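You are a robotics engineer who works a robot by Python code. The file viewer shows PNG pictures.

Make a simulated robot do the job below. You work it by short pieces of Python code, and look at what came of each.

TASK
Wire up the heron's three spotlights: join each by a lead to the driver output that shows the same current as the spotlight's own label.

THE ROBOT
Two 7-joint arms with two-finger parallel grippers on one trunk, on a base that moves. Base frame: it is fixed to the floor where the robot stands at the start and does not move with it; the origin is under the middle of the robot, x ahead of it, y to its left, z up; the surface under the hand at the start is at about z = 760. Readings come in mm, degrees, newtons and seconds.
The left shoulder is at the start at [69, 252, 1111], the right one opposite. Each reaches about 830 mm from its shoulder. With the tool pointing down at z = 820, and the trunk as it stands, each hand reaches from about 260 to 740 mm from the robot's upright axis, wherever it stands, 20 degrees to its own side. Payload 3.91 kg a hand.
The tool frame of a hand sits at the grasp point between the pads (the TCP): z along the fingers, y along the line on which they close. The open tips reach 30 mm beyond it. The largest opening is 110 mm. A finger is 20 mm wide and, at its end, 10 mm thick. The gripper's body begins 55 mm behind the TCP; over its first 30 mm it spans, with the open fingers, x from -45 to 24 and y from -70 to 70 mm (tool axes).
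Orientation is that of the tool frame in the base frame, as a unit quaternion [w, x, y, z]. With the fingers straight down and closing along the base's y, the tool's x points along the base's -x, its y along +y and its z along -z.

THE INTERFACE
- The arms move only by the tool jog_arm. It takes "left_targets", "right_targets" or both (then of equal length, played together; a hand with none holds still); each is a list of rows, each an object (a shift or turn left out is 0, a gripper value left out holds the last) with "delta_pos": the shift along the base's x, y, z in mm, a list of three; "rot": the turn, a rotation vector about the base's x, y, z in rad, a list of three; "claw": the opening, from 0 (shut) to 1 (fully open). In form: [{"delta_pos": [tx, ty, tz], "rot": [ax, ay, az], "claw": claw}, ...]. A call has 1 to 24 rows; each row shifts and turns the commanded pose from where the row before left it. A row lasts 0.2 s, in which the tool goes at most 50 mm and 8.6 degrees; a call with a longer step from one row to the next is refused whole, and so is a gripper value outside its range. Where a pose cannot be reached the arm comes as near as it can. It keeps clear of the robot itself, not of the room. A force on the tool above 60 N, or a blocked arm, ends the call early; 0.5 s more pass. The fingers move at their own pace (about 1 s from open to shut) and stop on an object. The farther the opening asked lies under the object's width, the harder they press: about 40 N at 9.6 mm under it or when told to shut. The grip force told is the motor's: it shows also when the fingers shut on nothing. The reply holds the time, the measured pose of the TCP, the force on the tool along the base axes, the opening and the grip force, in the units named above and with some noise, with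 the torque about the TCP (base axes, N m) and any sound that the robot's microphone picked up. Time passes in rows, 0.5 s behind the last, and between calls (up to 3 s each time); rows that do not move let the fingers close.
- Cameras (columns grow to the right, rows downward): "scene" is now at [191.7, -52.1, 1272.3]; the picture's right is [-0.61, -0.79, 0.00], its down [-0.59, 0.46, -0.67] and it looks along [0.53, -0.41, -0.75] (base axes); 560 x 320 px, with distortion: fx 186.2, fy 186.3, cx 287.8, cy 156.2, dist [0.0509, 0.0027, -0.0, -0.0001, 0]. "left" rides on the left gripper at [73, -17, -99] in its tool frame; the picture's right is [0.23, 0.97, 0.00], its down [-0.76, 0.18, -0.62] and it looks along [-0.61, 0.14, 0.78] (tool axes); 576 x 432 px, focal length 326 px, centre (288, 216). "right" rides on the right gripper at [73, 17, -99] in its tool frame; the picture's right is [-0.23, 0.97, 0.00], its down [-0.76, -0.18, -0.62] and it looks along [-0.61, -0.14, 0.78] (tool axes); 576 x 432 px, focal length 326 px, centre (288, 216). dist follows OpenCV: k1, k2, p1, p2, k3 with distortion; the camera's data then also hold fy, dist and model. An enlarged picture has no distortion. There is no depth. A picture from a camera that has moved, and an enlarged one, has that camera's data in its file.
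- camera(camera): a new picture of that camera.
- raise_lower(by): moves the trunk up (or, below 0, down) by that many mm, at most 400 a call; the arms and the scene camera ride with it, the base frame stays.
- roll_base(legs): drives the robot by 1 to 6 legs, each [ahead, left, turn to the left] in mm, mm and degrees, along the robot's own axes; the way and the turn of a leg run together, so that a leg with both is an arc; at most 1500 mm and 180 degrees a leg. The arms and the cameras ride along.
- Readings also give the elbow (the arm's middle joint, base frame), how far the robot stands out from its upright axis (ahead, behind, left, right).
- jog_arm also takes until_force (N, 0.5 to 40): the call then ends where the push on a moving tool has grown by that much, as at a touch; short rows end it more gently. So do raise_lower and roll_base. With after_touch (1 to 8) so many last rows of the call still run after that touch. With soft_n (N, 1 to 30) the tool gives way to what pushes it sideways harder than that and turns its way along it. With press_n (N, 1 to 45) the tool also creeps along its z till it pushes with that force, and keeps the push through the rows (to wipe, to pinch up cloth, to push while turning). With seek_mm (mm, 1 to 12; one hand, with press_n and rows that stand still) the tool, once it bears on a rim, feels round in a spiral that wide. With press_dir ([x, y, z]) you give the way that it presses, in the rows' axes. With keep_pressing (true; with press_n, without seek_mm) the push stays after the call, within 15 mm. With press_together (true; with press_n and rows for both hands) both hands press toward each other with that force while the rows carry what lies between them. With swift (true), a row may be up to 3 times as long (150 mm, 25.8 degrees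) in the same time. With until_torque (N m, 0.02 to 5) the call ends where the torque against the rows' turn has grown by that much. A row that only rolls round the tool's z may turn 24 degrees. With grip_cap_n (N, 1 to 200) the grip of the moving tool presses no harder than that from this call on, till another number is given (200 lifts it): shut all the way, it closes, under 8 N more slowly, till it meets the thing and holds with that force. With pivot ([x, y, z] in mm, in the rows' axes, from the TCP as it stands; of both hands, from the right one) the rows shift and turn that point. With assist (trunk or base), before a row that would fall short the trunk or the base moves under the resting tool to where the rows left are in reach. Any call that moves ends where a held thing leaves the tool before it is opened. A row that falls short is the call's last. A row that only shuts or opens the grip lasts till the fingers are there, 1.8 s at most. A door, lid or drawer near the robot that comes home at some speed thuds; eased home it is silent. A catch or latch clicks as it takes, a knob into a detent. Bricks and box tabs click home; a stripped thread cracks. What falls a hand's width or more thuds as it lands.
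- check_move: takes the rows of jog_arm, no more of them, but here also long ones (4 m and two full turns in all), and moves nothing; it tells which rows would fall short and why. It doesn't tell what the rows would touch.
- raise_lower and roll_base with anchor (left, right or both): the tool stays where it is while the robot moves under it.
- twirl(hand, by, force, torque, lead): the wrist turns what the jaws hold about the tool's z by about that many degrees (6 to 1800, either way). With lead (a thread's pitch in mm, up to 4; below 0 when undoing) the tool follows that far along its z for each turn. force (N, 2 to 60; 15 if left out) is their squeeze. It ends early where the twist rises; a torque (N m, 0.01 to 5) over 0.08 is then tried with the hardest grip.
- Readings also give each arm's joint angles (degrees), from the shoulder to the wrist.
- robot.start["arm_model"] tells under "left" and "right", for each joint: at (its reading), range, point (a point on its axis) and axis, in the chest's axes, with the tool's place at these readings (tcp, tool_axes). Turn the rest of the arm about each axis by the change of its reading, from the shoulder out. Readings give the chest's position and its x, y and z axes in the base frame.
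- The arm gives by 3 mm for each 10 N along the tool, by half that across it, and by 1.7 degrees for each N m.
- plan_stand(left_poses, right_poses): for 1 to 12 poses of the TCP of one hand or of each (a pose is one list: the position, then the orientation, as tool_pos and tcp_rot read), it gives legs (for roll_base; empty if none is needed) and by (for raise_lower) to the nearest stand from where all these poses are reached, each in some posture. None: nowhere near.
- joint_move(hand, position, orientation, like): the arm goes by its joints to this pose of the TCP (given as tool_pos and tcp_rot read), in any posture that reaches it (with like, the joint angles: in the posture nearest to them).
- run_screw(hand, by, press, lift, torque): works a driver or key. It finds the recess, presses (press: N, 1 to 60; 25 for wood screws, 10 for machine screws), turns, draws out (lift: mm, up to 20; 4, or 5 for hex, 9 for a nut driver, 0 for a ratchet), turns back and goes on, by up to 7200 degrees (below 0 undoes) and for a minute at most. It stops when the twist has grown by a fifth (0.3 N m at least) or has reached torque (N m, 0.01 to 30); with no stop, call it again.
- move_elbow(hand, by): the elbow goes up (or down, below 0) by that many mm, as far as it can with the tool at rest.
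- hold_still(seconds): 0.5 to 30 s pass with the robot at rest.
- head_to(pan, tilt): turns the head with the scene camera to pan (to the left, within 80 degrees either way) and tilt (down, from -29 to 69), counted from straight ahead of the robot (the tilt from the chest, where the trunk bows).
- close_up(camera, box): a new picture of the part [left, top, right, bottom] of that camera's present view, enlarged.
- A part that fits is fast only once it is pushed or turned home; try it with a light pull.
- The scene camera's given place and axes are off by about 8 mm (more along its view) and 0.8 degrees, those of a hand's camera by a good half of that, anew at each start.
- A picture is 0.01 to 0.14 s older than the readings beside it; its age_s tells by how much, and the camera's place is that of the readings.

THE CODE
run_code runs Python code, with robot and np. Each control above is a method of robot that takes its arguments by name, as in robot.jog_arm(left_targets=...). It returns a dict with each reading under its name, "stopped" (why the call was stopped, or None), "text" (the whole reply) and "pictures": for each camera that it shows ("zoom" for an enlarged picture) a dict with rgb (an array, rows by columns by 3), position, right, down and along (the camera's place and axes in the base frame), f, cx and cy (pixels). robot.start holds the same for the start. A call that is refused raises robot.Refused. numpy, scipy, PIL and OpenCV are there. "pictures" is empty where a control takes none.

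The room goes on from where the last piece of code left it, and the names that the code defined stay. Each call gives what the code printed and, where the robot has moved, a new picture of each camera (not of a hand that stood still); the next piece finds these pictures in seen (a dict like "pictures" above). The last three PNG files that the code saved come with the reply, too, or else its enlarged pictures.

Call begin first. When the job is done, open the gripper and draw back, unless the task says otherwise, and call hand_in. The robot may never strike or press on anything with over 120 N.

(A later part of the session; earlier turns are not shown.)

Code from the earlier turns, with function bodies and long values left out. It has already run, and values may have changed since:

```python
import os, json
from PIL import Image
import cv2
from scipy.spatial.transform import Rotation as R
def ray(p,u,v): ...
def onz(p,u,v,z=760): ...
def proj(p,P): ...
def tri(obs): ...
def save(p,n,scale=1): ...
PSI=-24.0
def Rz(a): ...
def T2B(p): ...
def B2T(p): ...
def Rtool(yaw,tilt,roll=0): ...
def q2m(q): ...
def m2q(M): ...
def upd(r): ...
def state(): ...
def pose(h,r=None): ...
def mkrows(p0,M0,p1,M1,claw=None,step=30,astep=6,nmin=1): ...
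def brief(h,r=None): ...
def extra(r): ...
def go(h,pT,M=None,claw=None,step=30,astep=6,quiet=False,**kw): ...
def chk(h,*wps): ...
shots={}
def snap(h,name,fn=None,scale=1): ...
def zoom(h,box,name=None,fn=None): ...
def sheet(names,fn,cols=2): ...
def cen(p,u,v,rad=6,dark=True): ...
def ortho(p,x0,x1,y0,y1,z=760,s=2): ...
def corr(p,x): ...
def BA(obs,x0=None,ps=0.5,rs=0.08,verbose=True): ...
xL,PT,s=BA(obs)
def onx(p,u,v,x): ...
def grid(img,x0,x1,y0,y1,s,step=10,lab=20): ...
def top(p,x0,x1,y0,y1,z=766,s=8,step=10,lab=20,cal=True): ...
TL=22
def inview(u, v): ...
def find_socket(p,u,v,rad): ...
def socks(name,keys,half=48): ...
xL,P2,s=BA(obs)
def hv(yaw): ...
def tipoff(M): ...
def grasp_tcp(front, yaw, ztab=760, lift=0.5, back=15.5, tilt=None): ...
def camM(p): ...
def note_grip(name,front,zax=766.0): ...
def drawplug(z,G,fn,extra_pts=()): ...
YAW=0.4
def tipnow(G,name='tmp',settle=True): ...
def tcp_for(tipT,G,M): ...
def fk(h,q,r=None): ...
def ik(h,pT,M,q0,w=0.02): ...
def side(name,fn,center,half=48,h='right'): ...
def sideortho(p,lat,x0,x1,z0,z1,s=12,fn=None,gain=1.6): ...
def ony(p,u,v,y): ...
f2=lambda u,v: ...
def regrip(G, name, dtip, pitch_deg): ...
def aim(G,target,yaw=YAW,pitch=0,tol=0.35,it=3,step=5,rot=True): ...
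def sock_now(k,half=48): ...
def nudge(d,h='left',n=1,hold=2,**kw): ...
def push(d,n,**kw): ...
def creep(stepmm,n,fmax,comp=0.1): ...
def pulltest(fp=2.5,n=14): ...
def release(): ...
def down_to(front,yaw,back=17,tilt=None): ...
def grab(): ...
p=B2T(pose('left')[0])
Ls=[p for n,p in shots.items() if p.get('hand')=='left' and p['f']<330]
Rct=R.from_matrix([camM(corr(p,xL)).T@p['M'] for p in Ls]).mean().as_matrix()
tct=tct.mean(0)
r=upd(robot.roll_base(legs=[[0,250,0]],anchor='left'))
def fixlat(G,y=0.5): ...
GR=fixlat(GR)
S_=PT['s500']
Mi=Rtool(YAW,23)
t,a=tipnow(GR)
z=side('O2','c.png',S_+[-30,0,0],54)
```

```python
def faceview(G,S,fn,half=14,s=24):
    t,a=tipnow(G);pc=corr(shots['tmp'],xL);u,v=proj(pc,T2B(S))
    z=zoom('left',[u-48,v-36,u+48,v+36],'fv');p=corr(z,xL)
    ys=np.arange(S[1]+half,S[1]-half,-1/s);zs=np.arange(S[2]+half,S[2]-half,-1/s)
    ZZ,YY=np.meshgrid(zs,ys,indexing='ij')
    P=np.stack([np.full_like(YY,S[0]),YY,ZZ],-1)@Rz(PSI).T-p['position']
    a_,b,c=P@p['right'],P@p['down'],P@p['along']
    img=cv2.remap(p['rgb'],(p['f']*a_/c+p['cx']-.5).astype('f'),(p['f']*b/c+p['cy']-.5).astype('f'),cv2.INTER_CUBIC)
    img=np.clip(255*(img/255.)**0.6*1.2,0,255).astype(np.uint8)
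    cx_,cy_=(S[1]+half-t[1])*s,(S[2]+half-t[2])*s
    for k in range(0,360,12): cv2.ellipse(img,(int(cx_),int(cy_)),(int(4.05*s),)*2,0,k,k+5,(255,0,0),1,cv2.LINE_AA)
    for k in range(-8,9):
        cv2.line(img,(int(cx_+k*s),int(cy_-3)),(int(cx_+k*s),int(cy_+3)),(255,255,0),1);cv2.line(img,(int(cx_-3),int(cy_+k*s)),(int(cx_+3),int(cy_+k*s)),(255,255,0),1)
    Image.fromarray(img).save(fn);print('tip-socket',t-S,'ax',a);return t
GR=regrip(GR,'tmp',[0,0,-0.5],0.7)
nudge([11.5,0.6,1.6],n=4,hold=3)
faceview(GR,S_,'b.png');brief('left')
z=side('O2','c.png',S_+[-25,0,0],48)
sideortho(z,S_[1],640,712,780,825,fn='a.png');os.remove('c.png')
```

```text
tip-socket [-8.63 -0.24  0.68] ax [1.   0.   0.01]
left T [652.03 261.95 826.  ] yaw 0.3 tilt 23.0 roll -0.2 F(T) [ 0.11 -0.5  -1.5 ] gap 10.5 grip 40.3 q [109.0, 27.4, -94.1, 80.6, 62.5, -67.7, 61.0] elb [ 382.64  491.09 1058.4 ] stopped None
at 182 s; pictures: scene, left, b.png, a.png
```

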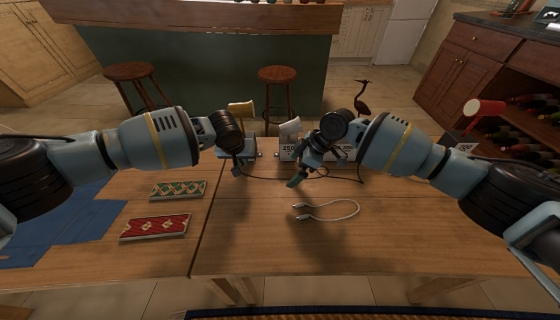

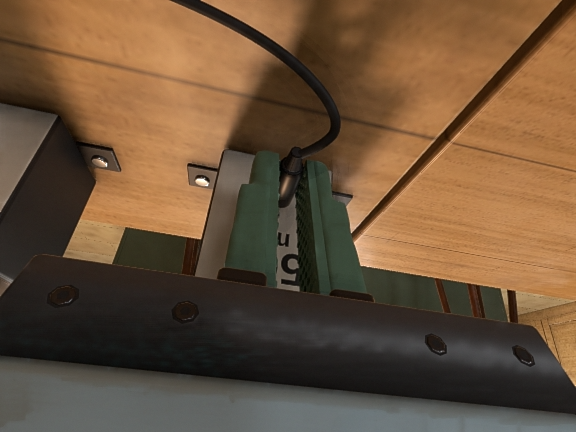

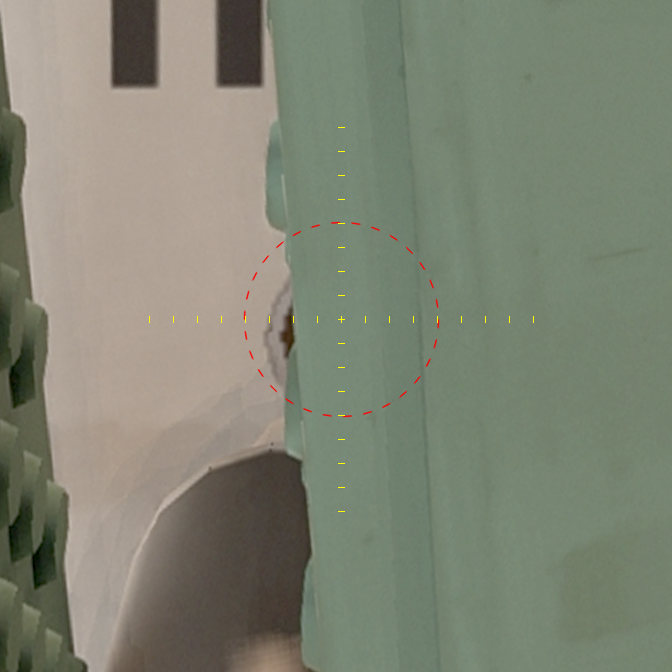

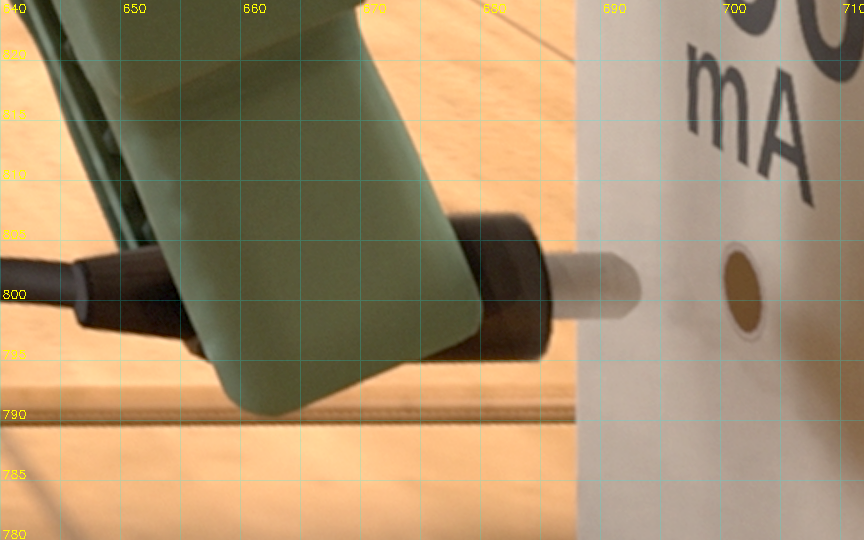

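```python
nudge([5.5,-0.8,-0.5],n=3,hold=3)
faceview(GR,S_,'b.png');brief('left')
z=side('O2','c.png',S_+[-25,0,0],48)
sideortho(z,S_[1],640,712,780,825,fn='a.png');os.remove('c.png')
```

```text
tip-socket [-3.61 -0.   -0.48] ax [1.   0.   0.01]
left T [658.01 259.58 824.9 ] yaw 0.3 tilt 23.0 roll -0.2 F(T) [-0.06 -0.36  0.  ] gap 10.5 grip 39.4 q [108.8, 26.6, -93.9, 78.9, 62.8, -67.4, 60.1] elb [ 382.77  486.11 1055.9 ] stopped None
at 184 s; pictures: scene, left, b.png, a.png
```

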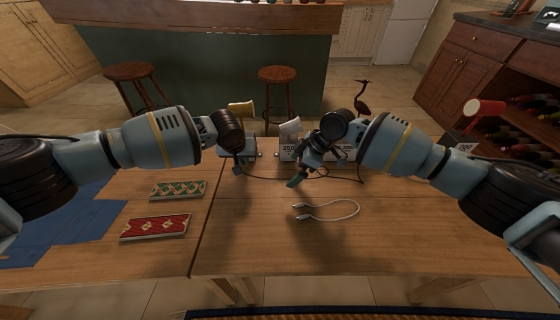

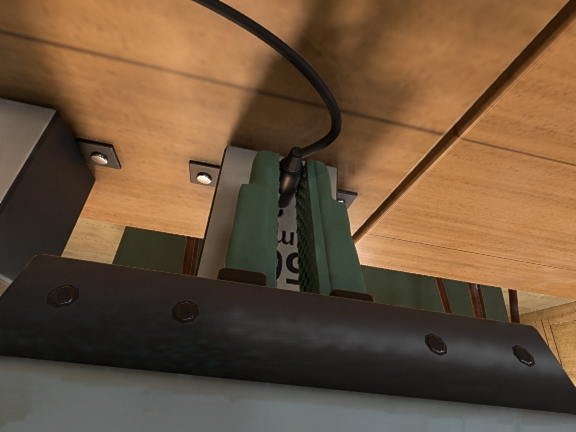

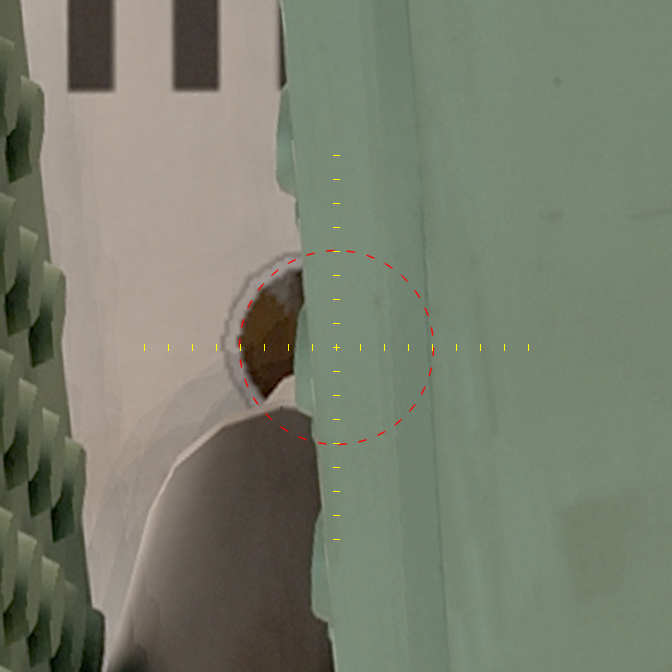

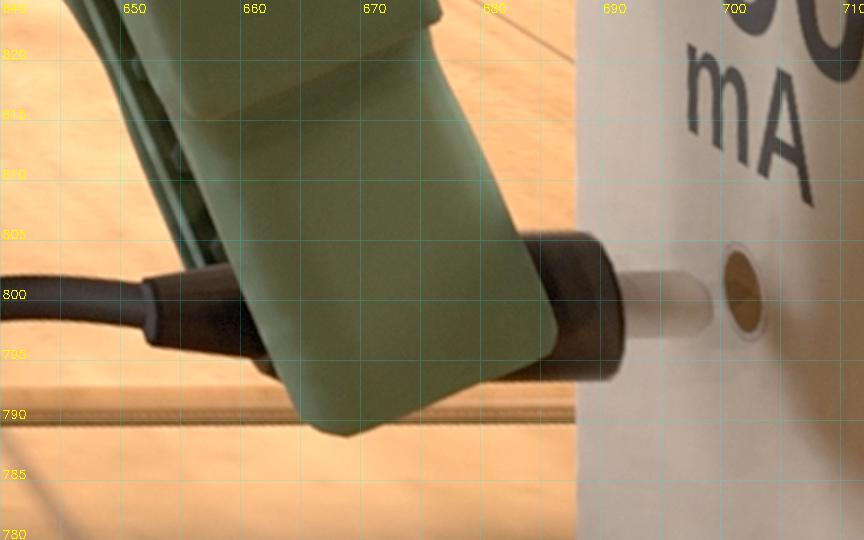

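```python
def heard(r): return [l for l in r['text'].split('\n') if l.startswith('heard')]
def insert(n=22,stepmm=1.0,fmax=17,after=2):
    F=np.zeros(3);left=None
    for i in range(n):
        r=nudge(hv(YAW)*stepmm+np.clip(0.12*np.array([0,F[1],F[2]]),-0.4,0.4),hold=2);F=B2T(r.get('left_mean force',r['left_force']))
        print(B2T(r['left_tool_pos']),F,r['stopped'] or '',heard(r) or '')
        if heard(r) and left is None: left=after
        elif left is not None: left-=1
        if left==0 or r['stopped'] or -F[0]>fmax: break
    return left is not None
nudge([1.0,0.5,0.5],hold=3)
faceview(GR,S_,'b.png')
insert(n=8,fmax=6)
z=side('O2','c.png',S_+[-25,0,0],48)
sideortho(z,S_[1],640,712,780,825,fn='a.png');os.remove('c.png')
```

```text
tip-socket [-2.31  0.39  0.55] ax [1.   0.01 0.01]
[660.7  260.67 825.8 ] [-0.01 -0.25 -0.23]  
[659.86 259.85 825.1 ] [ 0.07  0.22 -0.31]  
[661.44 260.23 825.5 ] [-1.61  1.53  0.54]  
[661.44 260.23 825.5 ] [-2.01  1.95  0.2 ]  
[662.01 259.94 824.6 ] [-2.28  1.56 -0.27]  
[663.12 260.87 824.6 ] [-3.29  0.97 -0.02]  
[663.57 260.85 824.7 ] [-4.24  0.83 -0.09]  
[663.75 260.93 825.7 ] [-5.57  1.21  0.76]
at 192 s; pictures: scene, left, b.png, a.png
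```

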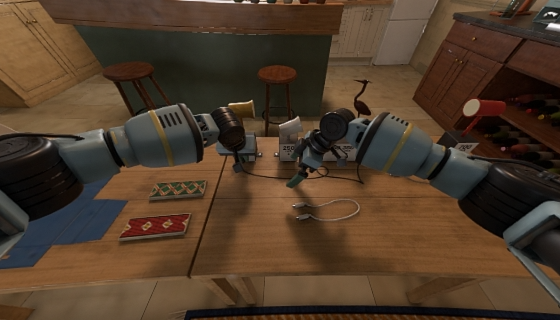

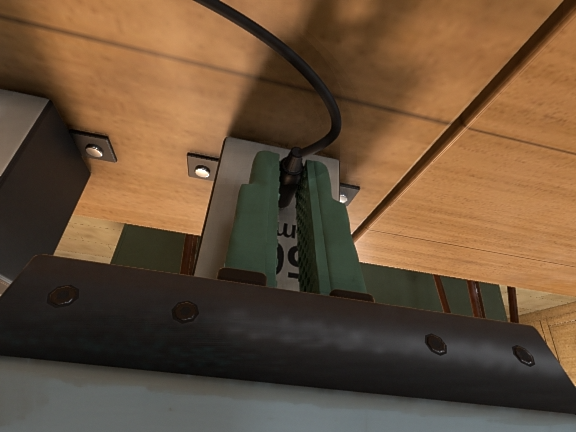

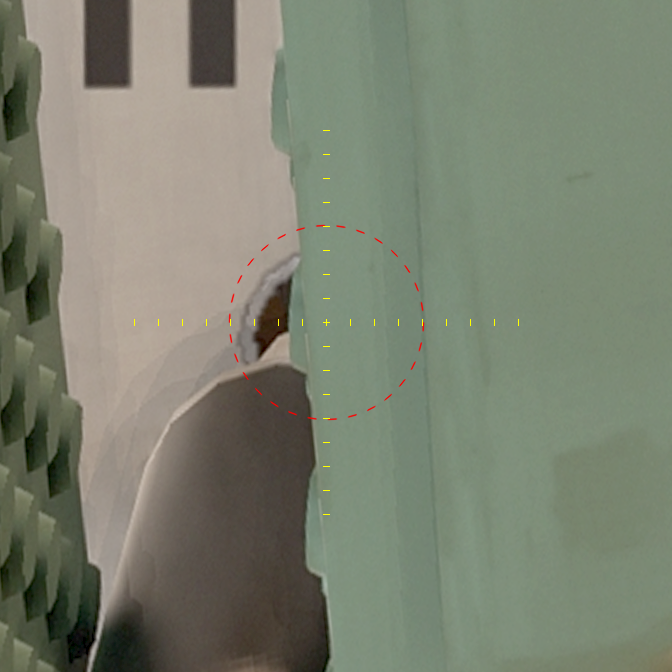

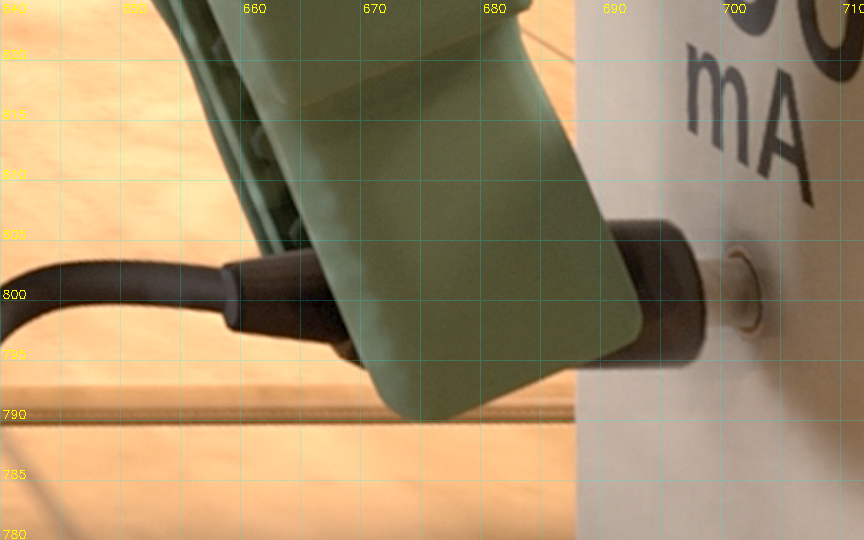

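```python
ok=insert(n=14,fmax=17,after=1);print(ok)
z=side('O2','c.png',S_+[-25,0,0],48)
sideortho(z,S_[1],640,712,780,825,fn='a.png');os.remove('c.png')
```

```text
[663.75 260.93 825.7 ] [-4.86  1.39  0.09]  
[665.4  261.66 825.6 ] [-7.37  0.22  0.37]  
[665.75 261.6  825.6 ] [-8.14  0.18  0.82]  
[665.59 260.   825.9 ] [-9.76  0.23  1.99]  
[666.07 260.65 826.1 ] [-12.55   0.66   1.58]  
[668.   259.76 825.6 ] [-9.27 -0.18  1.04]  
[668.91 261.15 825.7 ] [-9.24 -0.1  -0.04]  ['heard: snap']
[671.71 261.74 824.7 ] [-9.55  0.62  0.74]  
True
at 198 s; pictures: scene, left, a.png
```

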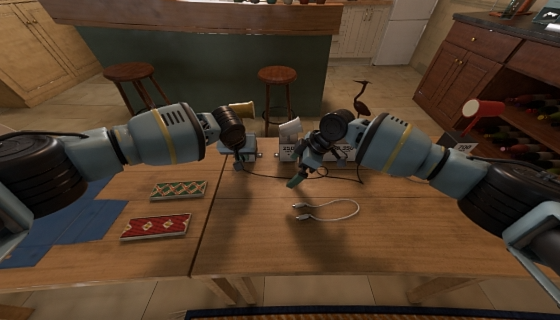

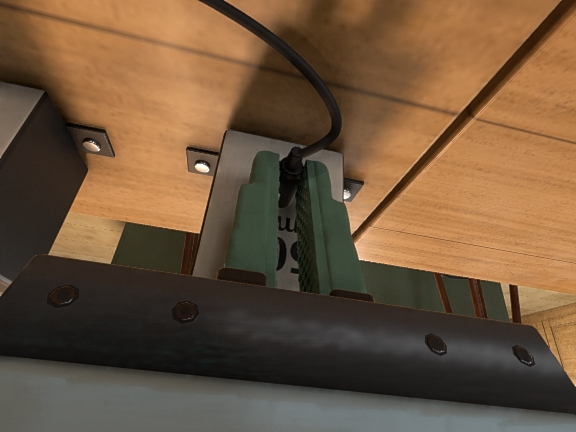

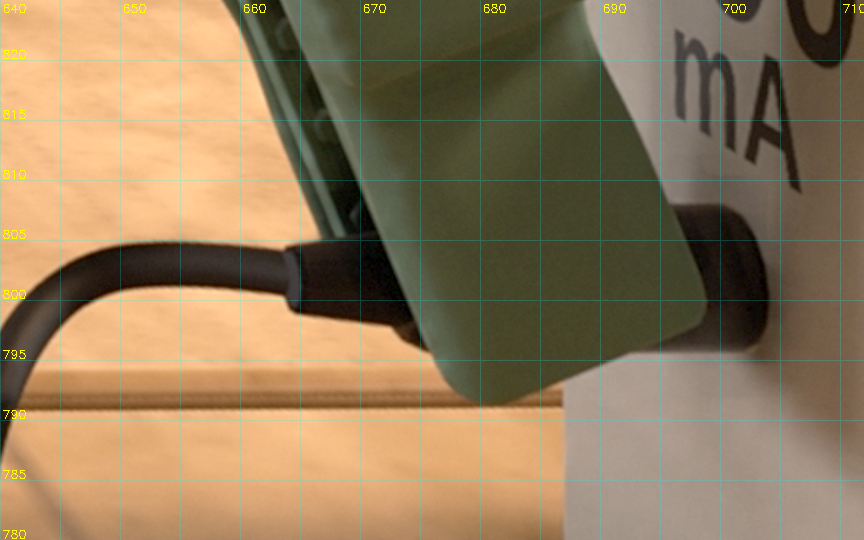

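```python
pulltest(fp=2.0)
release()
z=side('O2','c.png',S_+[-25,0,0],48)
sideortho(z,S_[1],640,712,780,825,fn='a.png');os.remove('c.png')
go('right',[540,0,940],Rtool(80,25),quiet=True)
go('right',[480,-180,990],Rtool(70,20))
go('left',[560,260,940],Rtool(0,15))
zoom('scene',[200,110,440,240],None,'c.png')
```

```text
[671.62 261.7  824.6 ] [-6.76  2.03  1.1 ] 
[671.62 261.7  824.6 ] [-6.74  1.69  1.37] 
[671.62 261.7  824.5 ] [-4.64  0.88  0.37] 
[671.62 261.7  824.4 ] [-2.45  0.81  0.19] 
[671.62 261.7  824.5 ] [-2.03  0.19 -1.49] 
[671.58 261.79 824.5 ] [-0.05  0.13 -2.58] 
[671.49 261.75 824.3 ] [ 1.1   0.27 -1.56] 
[671.49 261.75 824.3 ] [ 3.27 -0.54 -2.3 ] 
F [-2.64 -1.05  0.78]
left T [671.73 261.2  824.1 ] yaw 0.3 tilt 22.6 roll -0.1 F(T) [-0.79  0.3   0.5 ] gap 28.6 grip 0.2 q [109.0, 24.7, -94.2, 74.1, 64.4, -66.3, 57.3] elb [ 386.65  478.64 1058.2 ] stopped None
  >> left joints allow a turn about the tool's z of: [230.0, -120.0]
left T [622.28 259.43 892.  ] yaw 0.3 tilt 22.9 roll -0.0 F(T) [ 0.45 -0.02 -0.1 ] gap 28.6 grip 0.0 q [115.9, 31.6, -92.9, 92.1, 66.3, -75.2, 65.5] elb [ 376.12  514.57 1092.7 ] stopped None
  >> left joints allow a turn about the tool's z of: [240.0, -170.0]
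right T [ 480.84 -177.69  992.2 ] yaw 69.9 tilt 19.8 roll 0.3 F(T) [ 0.17 -0.14 -0.4 ] gap 110.1 grip 0.0 q [109.6, 65.5, -68.5, 111.5, 99.8, -85.7, -24.6] elb [ 226.5  -426.11 1096.7 ] stopped None
  >> right joints allow a turn about the tool's z of: [190.0, -140.0]
left T [560.24 260.6  939.1 ] yaw 0.1 tilt 15.0 roll 0.2 F(T) [-1.2   0.23  1.5 ] gap 28.6 grip 0.1 q [119.1, 35.2, -88.8, 101.9, 76.7, -85.7, 68.0] elb [ 365.14  531.13 1115.6 ] stopped None
  >> left joints allow a turn about the tool's z of: [240.0, -120.0]
at 214 s; pictures: scene, right, left, a.png, c.png
```

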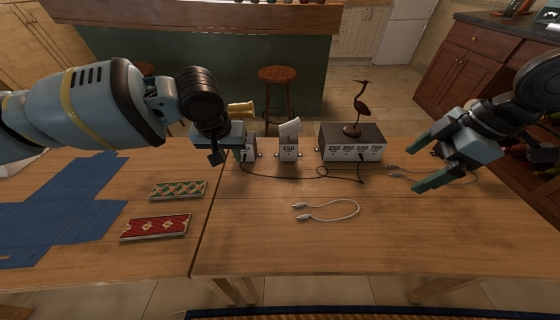

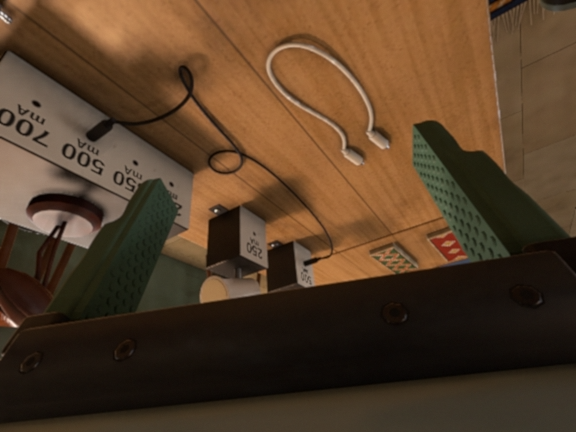

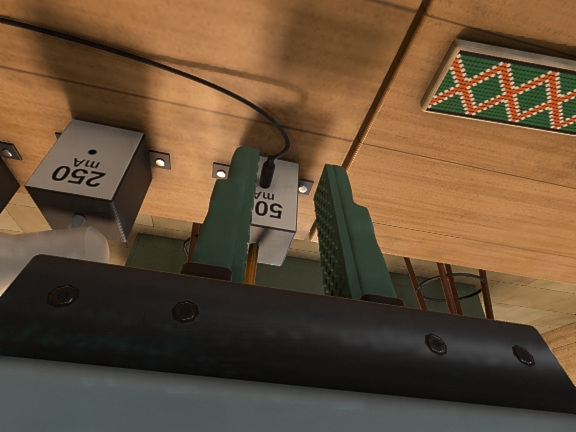

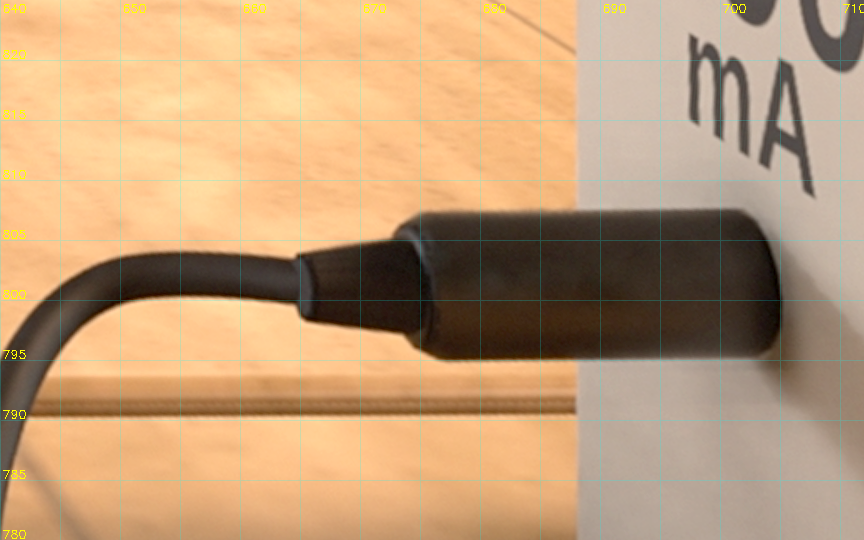

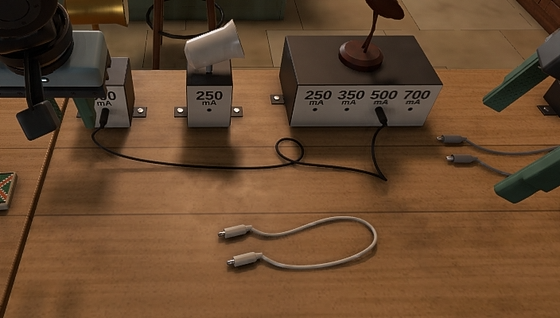

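```python
r=upd(robot.roll_base(legs=[[0,-165,0]]));brief('left');brief('right');extra(r);print(B2T(r['robot x, y, heading'][:2]+[0]),r['robot x, y, heading'])
go('left',[490,40,890],Rtool(0,-12),claw=1);state()
snap('left','W0');zoom('left',[220,60,400,195],'W0z')
Image.fromarray(top(shots['W0z'],445,545,10,130)).save('b.png')
```

```text
left T [557.85  95.34 939.5 ] yaw 0.3 tilt 14.9 roll 0.2 F(T) [ 0.54  0.02 -0.3 ] gap 28.6 grip 0.1 q [119.1, 35.1, -88.8, 101.8, 76.7, -85.7, 68.0] elb [ 364.5   370.05 1115.5 ] stopped None
right T [ 479.04 -343.78  991.5 ] yaw 70.2 tilt 19.7 roll 0.4 F(T) [-0.09  0.94 -0.5 ] gap 110.1 grip 0.0 q [109.6, 65.4, -68.6, 111.4, 99.8, -85.7, -24.5] elb [ 225.08 -591.6  1098.  ] stopped None
[ -0.4 -49.    0. ] [-20.3, -44.6, -24.8]
left T [489.5   42.58 889.7 ] yaw 0.1 tilt -11.8 roll -0.2 F(T) [ 0.15 -0.59  0.2 ] gap 109.4 grip 0.1 q [112.2, 25.1, -87.4, 92.3, 95.0, -94.4, 68.2] elb [ 384.56  315.16 1079.5 ] stopped None
  >> left joints allow a turn about the tool's z of: [240.0, -100.0]
at 218 s; pictures: scene, right, left, b.png
```

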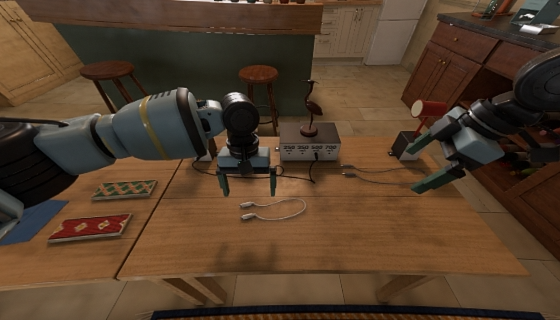

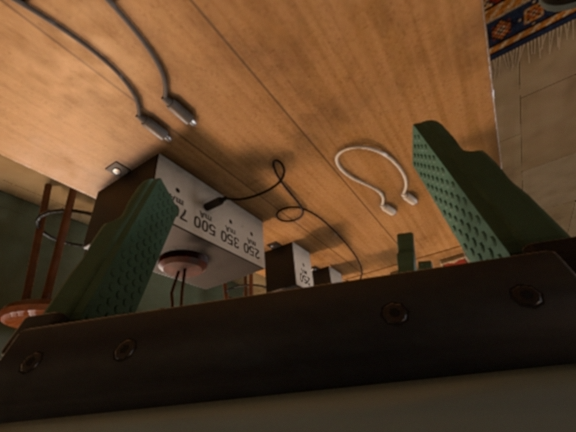

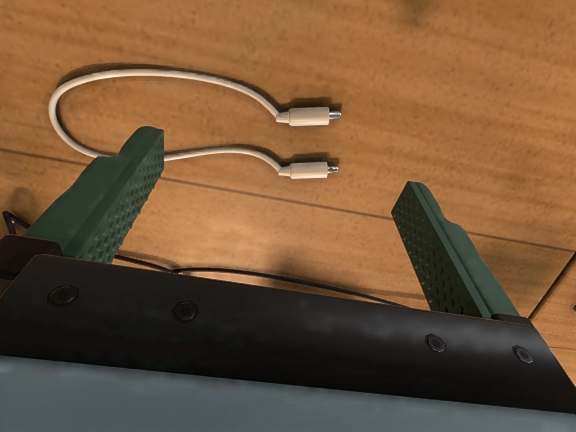

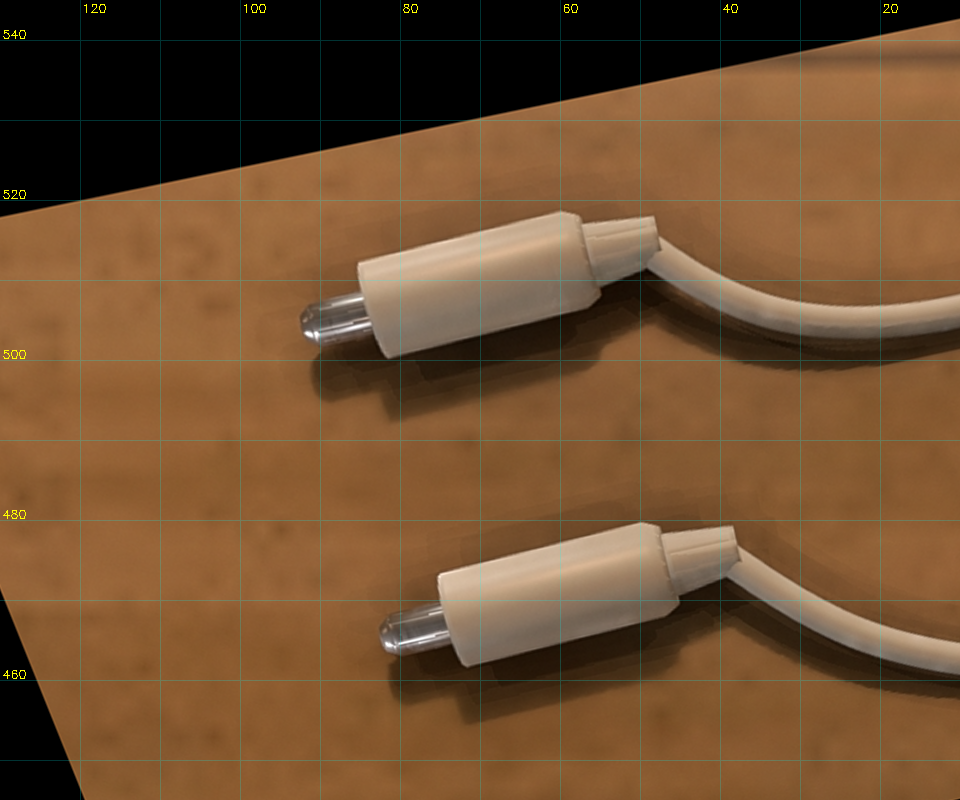

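```python
fr,yw=[506.3,83.5],104.0
g,M=grasp_tcp(fr,yw,back=17)
chk('left',(g+[0,0,60],M),(g,M))
go('left',g+[0,0,60],M,claw=0.27)
z=down_to(fr,yw);save(z,'a.png')
```

```text
every row is in reach
left T [511.38  53.42 851.9 ] yaw 104.2 tilt 21.7 roll -0.2 F(T) [-0.94 -0.09 -0.3 ] gap 29.4 grip 0.0 q [101.5, 15.1, -80.6, 84.1, 69.7, -114.4, 171.2] elb [ 389.15  258.86 1020.2 ] stopped None
  >> left joints allow a turn about the tool's z of: [340.0, 0.0]
err [-1.49  0.37 -4.04]
left T [512.5   55.34 791.4 ] yaw 104.1 tilt 22.5 roll -0.1 F(T) [-0.19 -0.3  -0.5 ] gap 29.4 grip 0.0 q [101.2, 14.2, -89.8, 79.8, 70.4, -105.1, 171.1] elb [ 385.48  252.85 1014.4 ] stopped None
stopped in row 8 (left hand): the force on the tool changed by as much as was asked; the commanded pose now lies on the row's line, as far along as the tool got err [0.63 0.76 0.66]
at 229 s; pictures: scene, left, a.png
```

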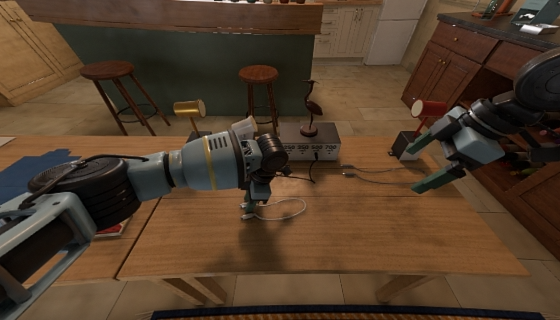

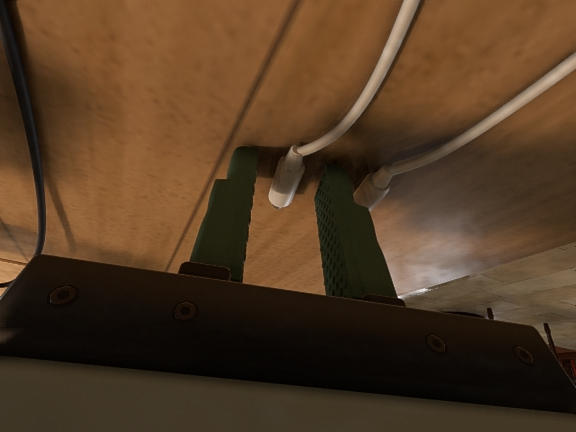

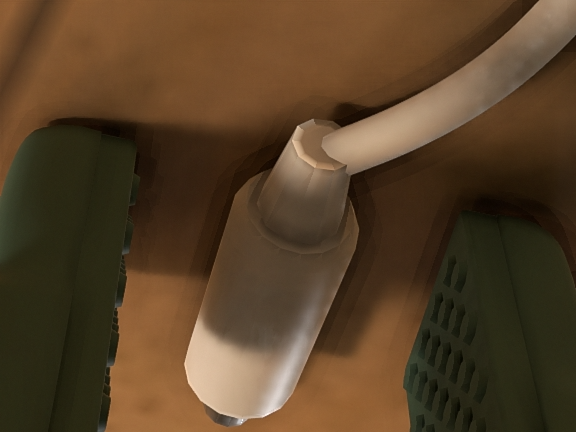

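```python
grab()
GR=fixlat(note_grip('G3',fr))
drawplug(shots['G3z'],GR,'a.png')
p=B2T(pose('left')[0])
go('left',p+[0,0,30],step=10,quiet=True)
go('left',[565,35,850],Rtool(65,TL),step=12,astep=4,quiet=True)
go('left',[605,-10,858],Rtool(30,TL),step=12,astep=4,quiet=True)
go('left',[622,-64,850],Rtool(YAW,TL),step=12,astep=4)
zoom('scene',[200,120,400,240],None,'c.png')
snap('left','tmp');drawplug(zoom('left',[230,125,350,215]),GR,'b.png')
```

```text
left T [512.51  54.58 790.7 ] yaw 104.1 tilt 22.5 roll -0.1 F(T) [ 0.24 -0.55 -0.9 ] gap 10.5 grip 40.3 q [101.2, 14.4, -89.8, 80.0, 70.4, -105.1, 171.1] elb [ 385.21  253.71 1013.4 ] stopped None
{'tip_tool': array([-26.06,   0.  ,  37.54]), 'ax_tool': array([-0.92, -0.  ,  0.38]), 'tip_cam': array([ -5.45,  -5.32, 171.08]), 'ax_cam': array([-0.21,  0.47,  0.86])}
left T [622.34 -62.04 849.6 ] yaw 0.3 tilt 21.8 roll -0.3 F(T) [0.43 0.52 0.  ] gap 10.5 grip 40.3 q [111.9, 5.8, -94.6, 71.2, 64.2, -74.6, 71.1] elb [ 404.55  207.81 1068.1 ] stopped None
  >> left joints allow a turn about the tool's z of: [240.0, -140.0]
at 239 s; pictures: scene, left, a.png, c.png, b.png
```

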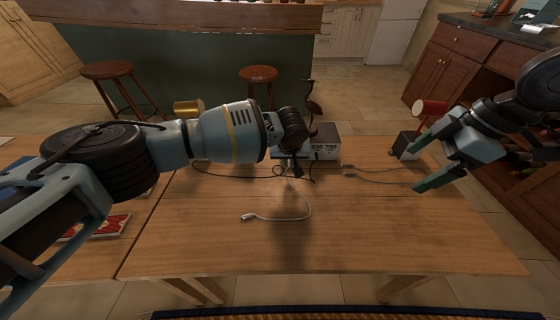

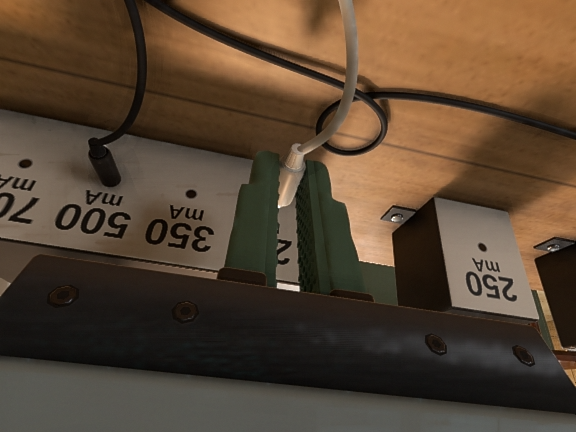

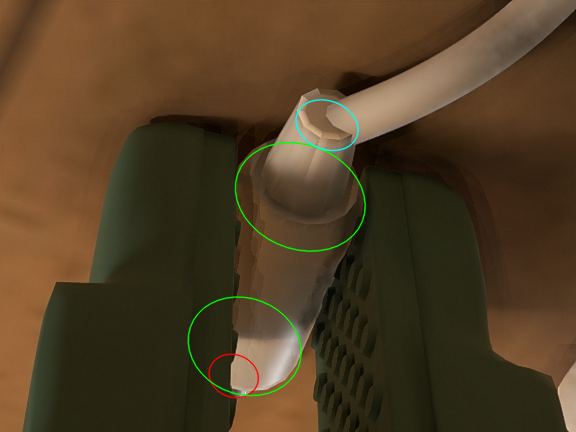

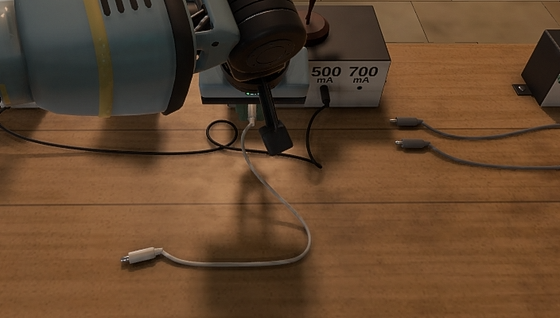

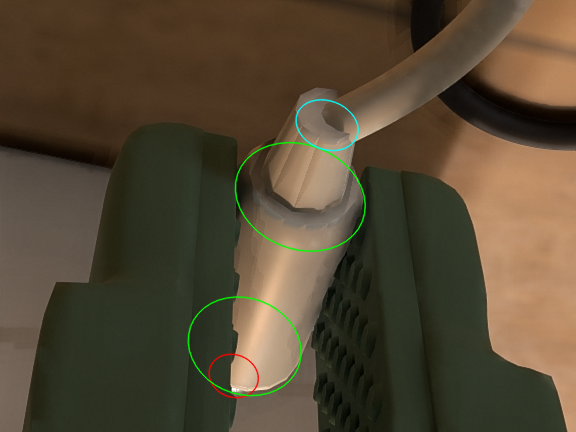

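```python
S_=PT['d250'];Mi=Rtool(YAW,22.5)
go('left',tcp_for(S_+[-22,0,8],GR,Mi),Mi,step=8,astep=3,quiet=True)
go('left',tcp_for(S_+[-10,0,0],GR,Mi),Mi,step=5,astep=3)
go('right',[560,-290,930],Rtool(80,25),quiet=True)
go('right',[605,-250,860],Rtool(85,30),step=20)
def views2(lo=640):
    t=faceview(GR,S_,'b.png');brief('left')
    z=side('O2','a.png',S_+[-25,0,0],48)
    sideortho(z,S_[1],S_[0]-65,S_[0]+12,780,825,fn='a.png')
views2()
```

```text
left T [655.95 -63.27 828.  ] yaw 0.3 tilt 22.3 roll 0.3 F(T) [-0.62  0.16  0.  ] gap 10.5 grip 40.5 q [109.7, 0.5, -95.3, 56.9, 64.9, -69.8, 63.5] elb [ 398.97  174.13 1054.6 ] stopped None
  >> left joints allow a turn about the tool's z of: [240.0, -140.0]
right T [ 604.59 -249.35  861.  ] yaw 85.1 tilt 29.9 roll -0.3 F(T) [ 0.13 -0.05  0.5 ] gap 110.1 grip 0.1 q [98.4, 39.4, -71.3, 76.8, 97.4, -73.0, -54.6] elb [ 324.56 -490.49 1026.  ] stopped None
  >> right joints allow a turn about the tool's z of: [230.0, -110.0]
tip-socket [-8.68  0.38  2.16] ax [ 1.    0.01 -0.  ]
left T [656.   -63.14 828.1 ] yaw 0.3 tilt 22.3 roll 0.4 F(T) [0.68 0.19 0.2 ] gap 10.5 grip 39.6 q [109.6, 0.5, -95.4, 56.9, 64.8, -69.8, 63.6] elb [ 397.77  176.33 1058.5 ] stopped None
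at 245 s; pictures: scene, right, left, b.png, a.png
```

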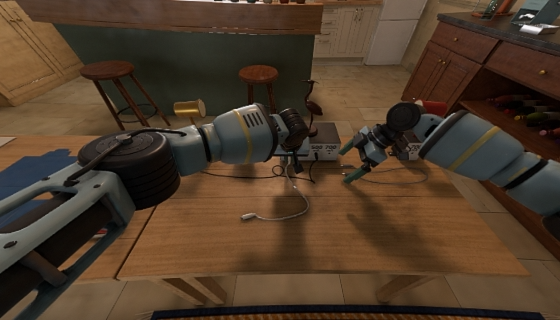

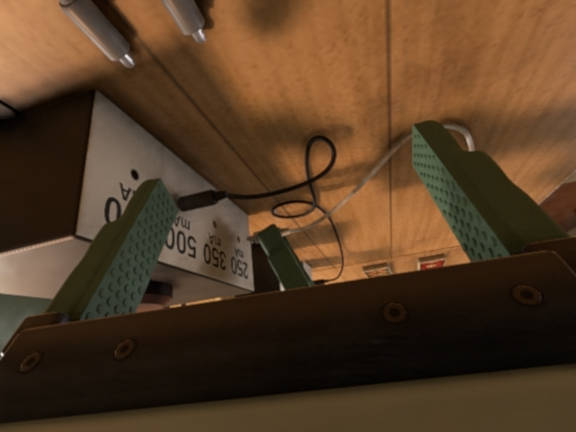

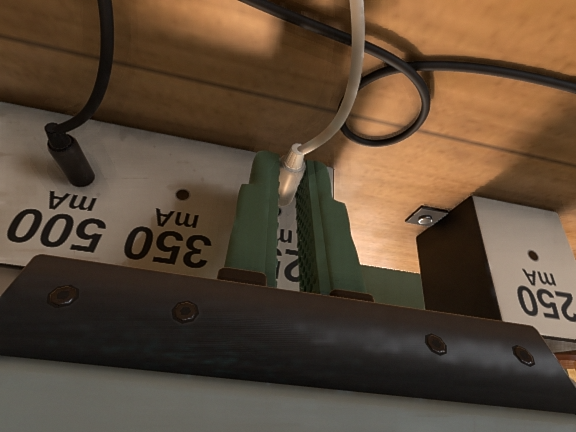

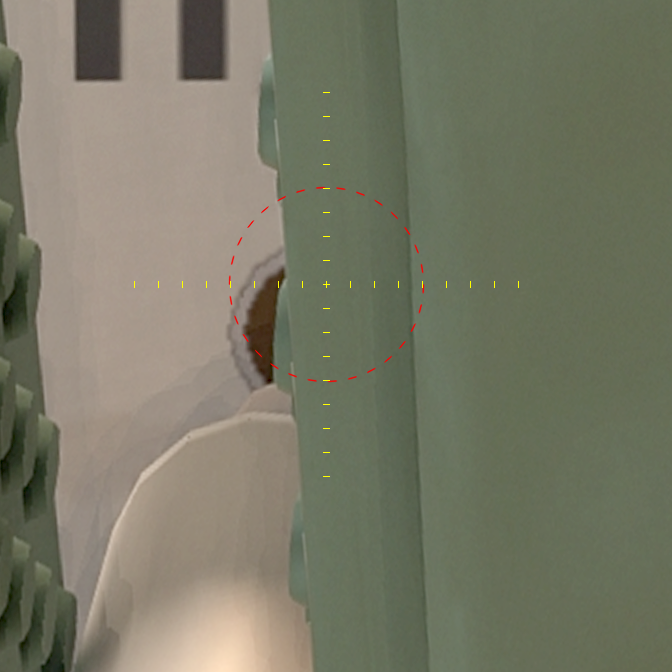

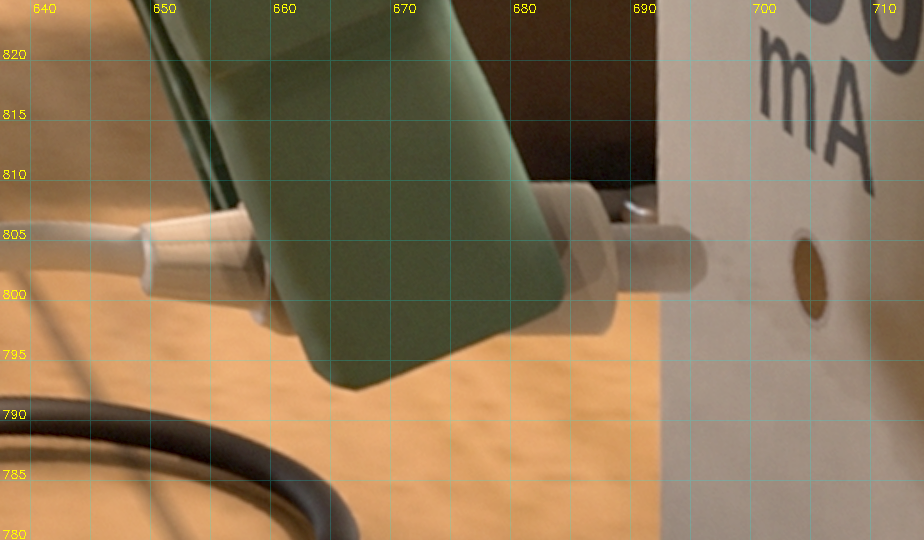

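```python
nudge([6,0,-1.6],n=3,hold=3)
views2()
```

```text
tip-socket [-3.84  1.67 -0.08] ax [ 1.    0.01 -0.  ]
left T [663.52 -65.05 826.8 ] yaw 0.3 tilt 22.3 roll 0.4 F(T) [0.77 0.23 0.3 ] gap 10.5 grip 40.3 q [109.3, -0.4, -95.1, 54.4, 65.1, -69.2, 62.0] elb [ 400.08  168.93 1056.6 ] stopped None
at 248 s; pictures: scene, left, b.png, a.png
```

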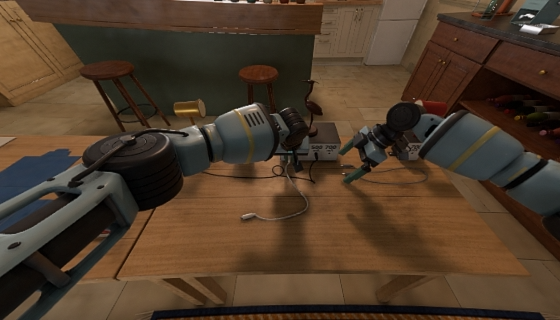

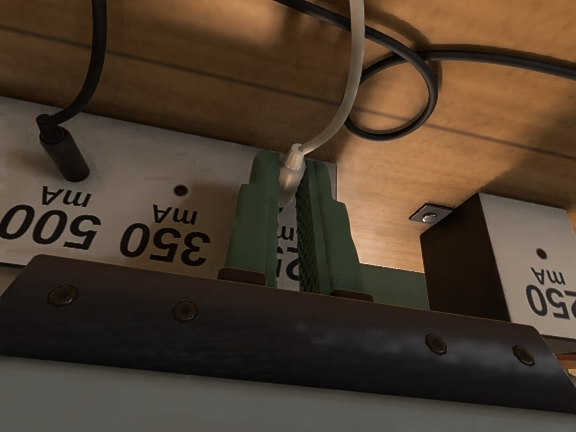

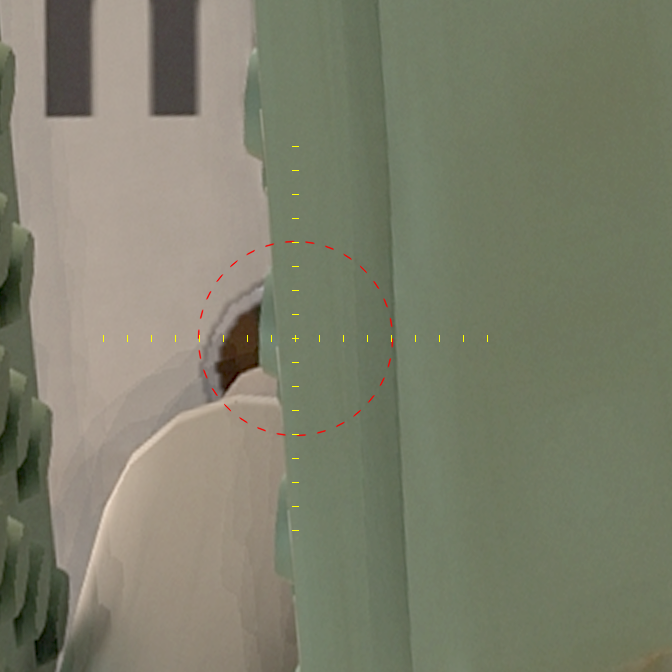

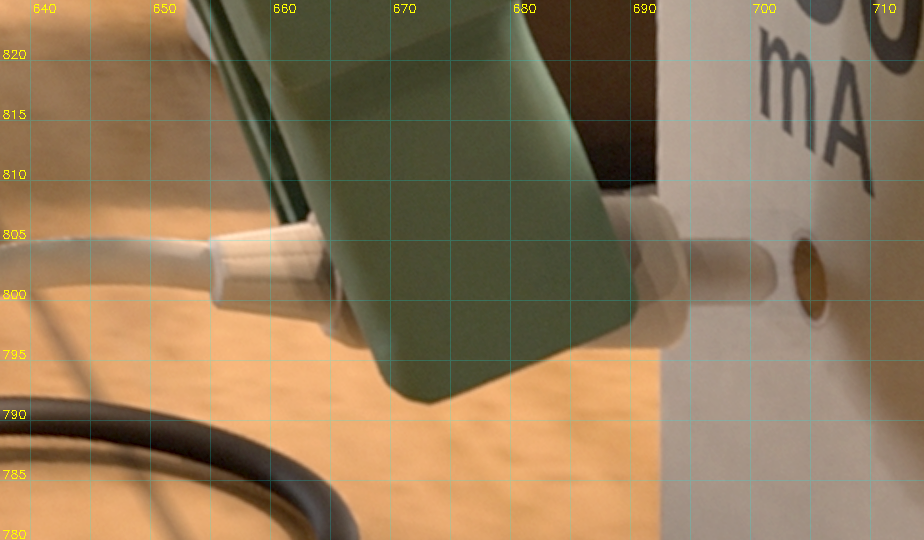

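```python
nudge([1.5,0,-0.5],hold=2)
insert(n=8,fmax=5)
views2()
```

```text
[665.11 -64.45 824.6 ] [-0.19 -0.05  0.13]  
[665.78 -64.48 826.  ] [ 0.03 -0.09 -0.06]  
[666.28 -64.36 824.5 ] [-0.67  1.01  1.35]  
[667.28 -66.11 826.1 ] [-1.86  0.26  0.18]  
[667.95 -64.17 825.3 ] [-3.57  0.27 -0.25]  
[668.49 -64.15 825.4 ] [-3.5   0.52  0.44]  
[669.67 -64.6  825.5 ] [-5.28  1.07  1.96]  
tip-socket [2.44 0.76 0.72] ax [ 1.    0.01 -0.  ]
left T [669.67 -64.6  825.5 ] yaw 0.4 tilt 22.2 roll 0.3 F(T) [-4.64  1.33  2.1 ] gap 10.5 grip 40.1 q [109.0, -1.6, -94.7, 51.1, 65.6, -68.8, 59.9] elb [ 399.16  164.36 1050.6 ] stopped None
at 254 s; pictures: scene, left, b.png, a.png
```

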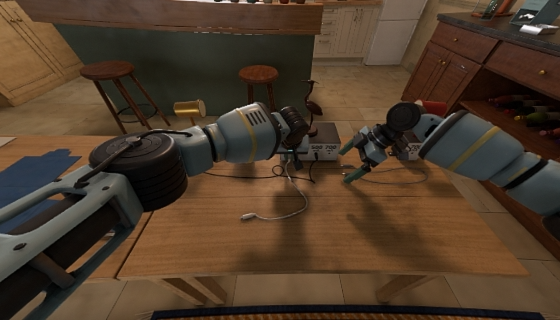

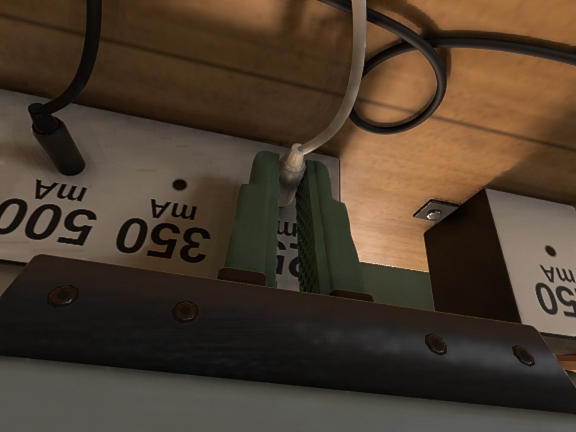

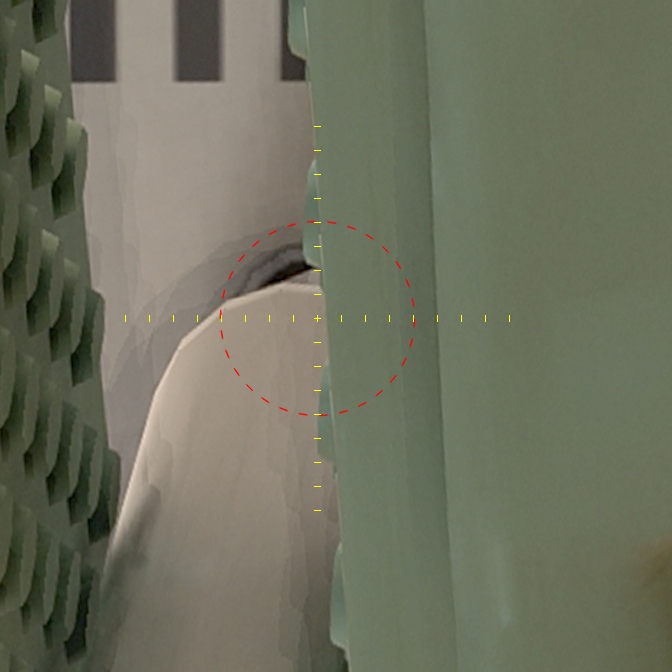

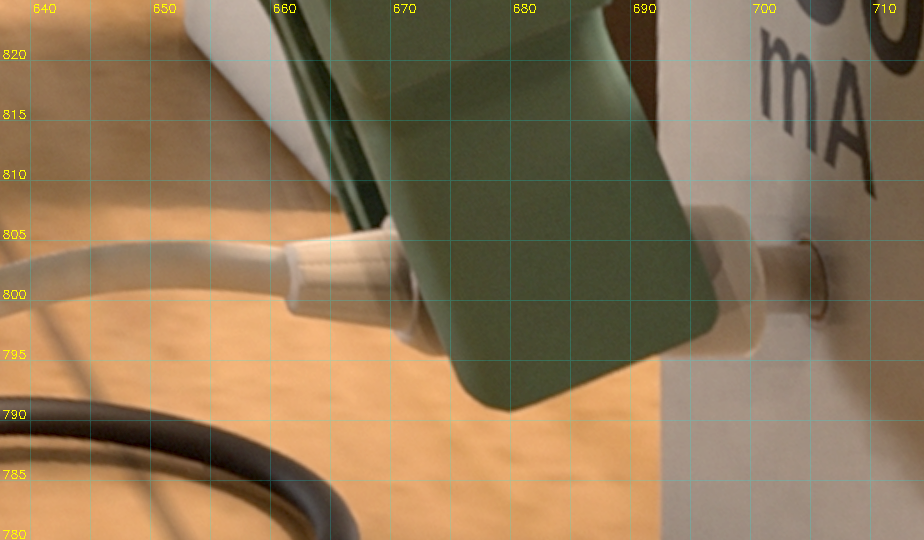

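```python
def finish():
    ok=insert(n=14,fmax=17,after=1);print('snapped',ok)
    if ok:
        pulltest(fp=2.0);release()
    z=side('O2','a.png',S_+[-25,0,0],48)
    sideortho(z,S_[1],S_[0]-65,S_[0]+12,780,825,fn='a.png')
    return ok
finish()
zoom('scene',[200,120,400,240],None,'c.png')
```

```text
[670.54 -64.33 825.5 ] [-5.89  1.22  1.59]  
[670.89 -64.39 825.6 ] [-7.57  2.04  1.69]  
[671.97 -64.35 825.4 ] [-8.35  1.71  0.46]  
[672.06 -64.31 825.4 ] [-9.54  1.14  1.69]  
[673.09 -64.18 827.3 ] [-11.05   1.12   1.76]  
[673.62 -64.38 825.9 ] [-10.19   1.03  -0.1 ]  
[673.85 -64.39 825.8 ] [-9.25  0.58 -0.14]  
[676.11 -63.82 825.2 ] [-8.47  0.34 -0.24]  ['heard: snap']
[676.56 -63.84 825.3 ] [-11.32   0.83   0.1 ]  
snapped True
[676.56 -63.84 825.3 ] [-10.41   1.01  -0.61] 
[676.42 -63.79 825.2 ] [-7.15  0.38 -0.53] 
[676.42 -63.79 825.1 ] [-7.28  0.42 -0.02] 
[676.29 -63.74 825.  ] [-4.76 -0.01 -0.72] 
[676.29 -63.74 824.9 ] [-2.33 -0.94 -0.64] 
[676.34 -63.61 825.  ] [-1.95 -1.02 -2.4 ] 
[676.25 -63.65 824.9 ] [-0.28 -2.18 -2.63] 
[676.21 -63.55 824.8 ] [ 2.68 -3.26 -3.22] 
F [-0.79 -0.35 -0.89]
left T [676.1  -64.04 824.5 ] yaw 0.3 tilt 22.3 roll 0.3 F(T) [ 0.28  0.35 -1.2 ] gap 28.5 grip 0.1 q [108.7, -2.4, -94.0, 48.8, 65.3, -68.2, 58.3] elb [ 398.03  157.29 1051.6 ] stopped None
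  >> left joints allow a turn about the tool's z of: [230.0, -120.0]
left T [626.5  -63.03 893.1 ] yaw 0.4 tilt 22.6 roll 0.2 F(T) [-0.06 -0.36  1.1 ] gap 28.5 grip 0.1 q [116.1, 5.8, -93.1, 71.6, 67.0, -77.8, 70.0] elb [ 406.24  206.48 1091.  ] stopped None
  >> left joints allow a turn about the tool's z of: [240.0, -140.0]
at 272 s; pictures: scene, left, a.png, c.png
```

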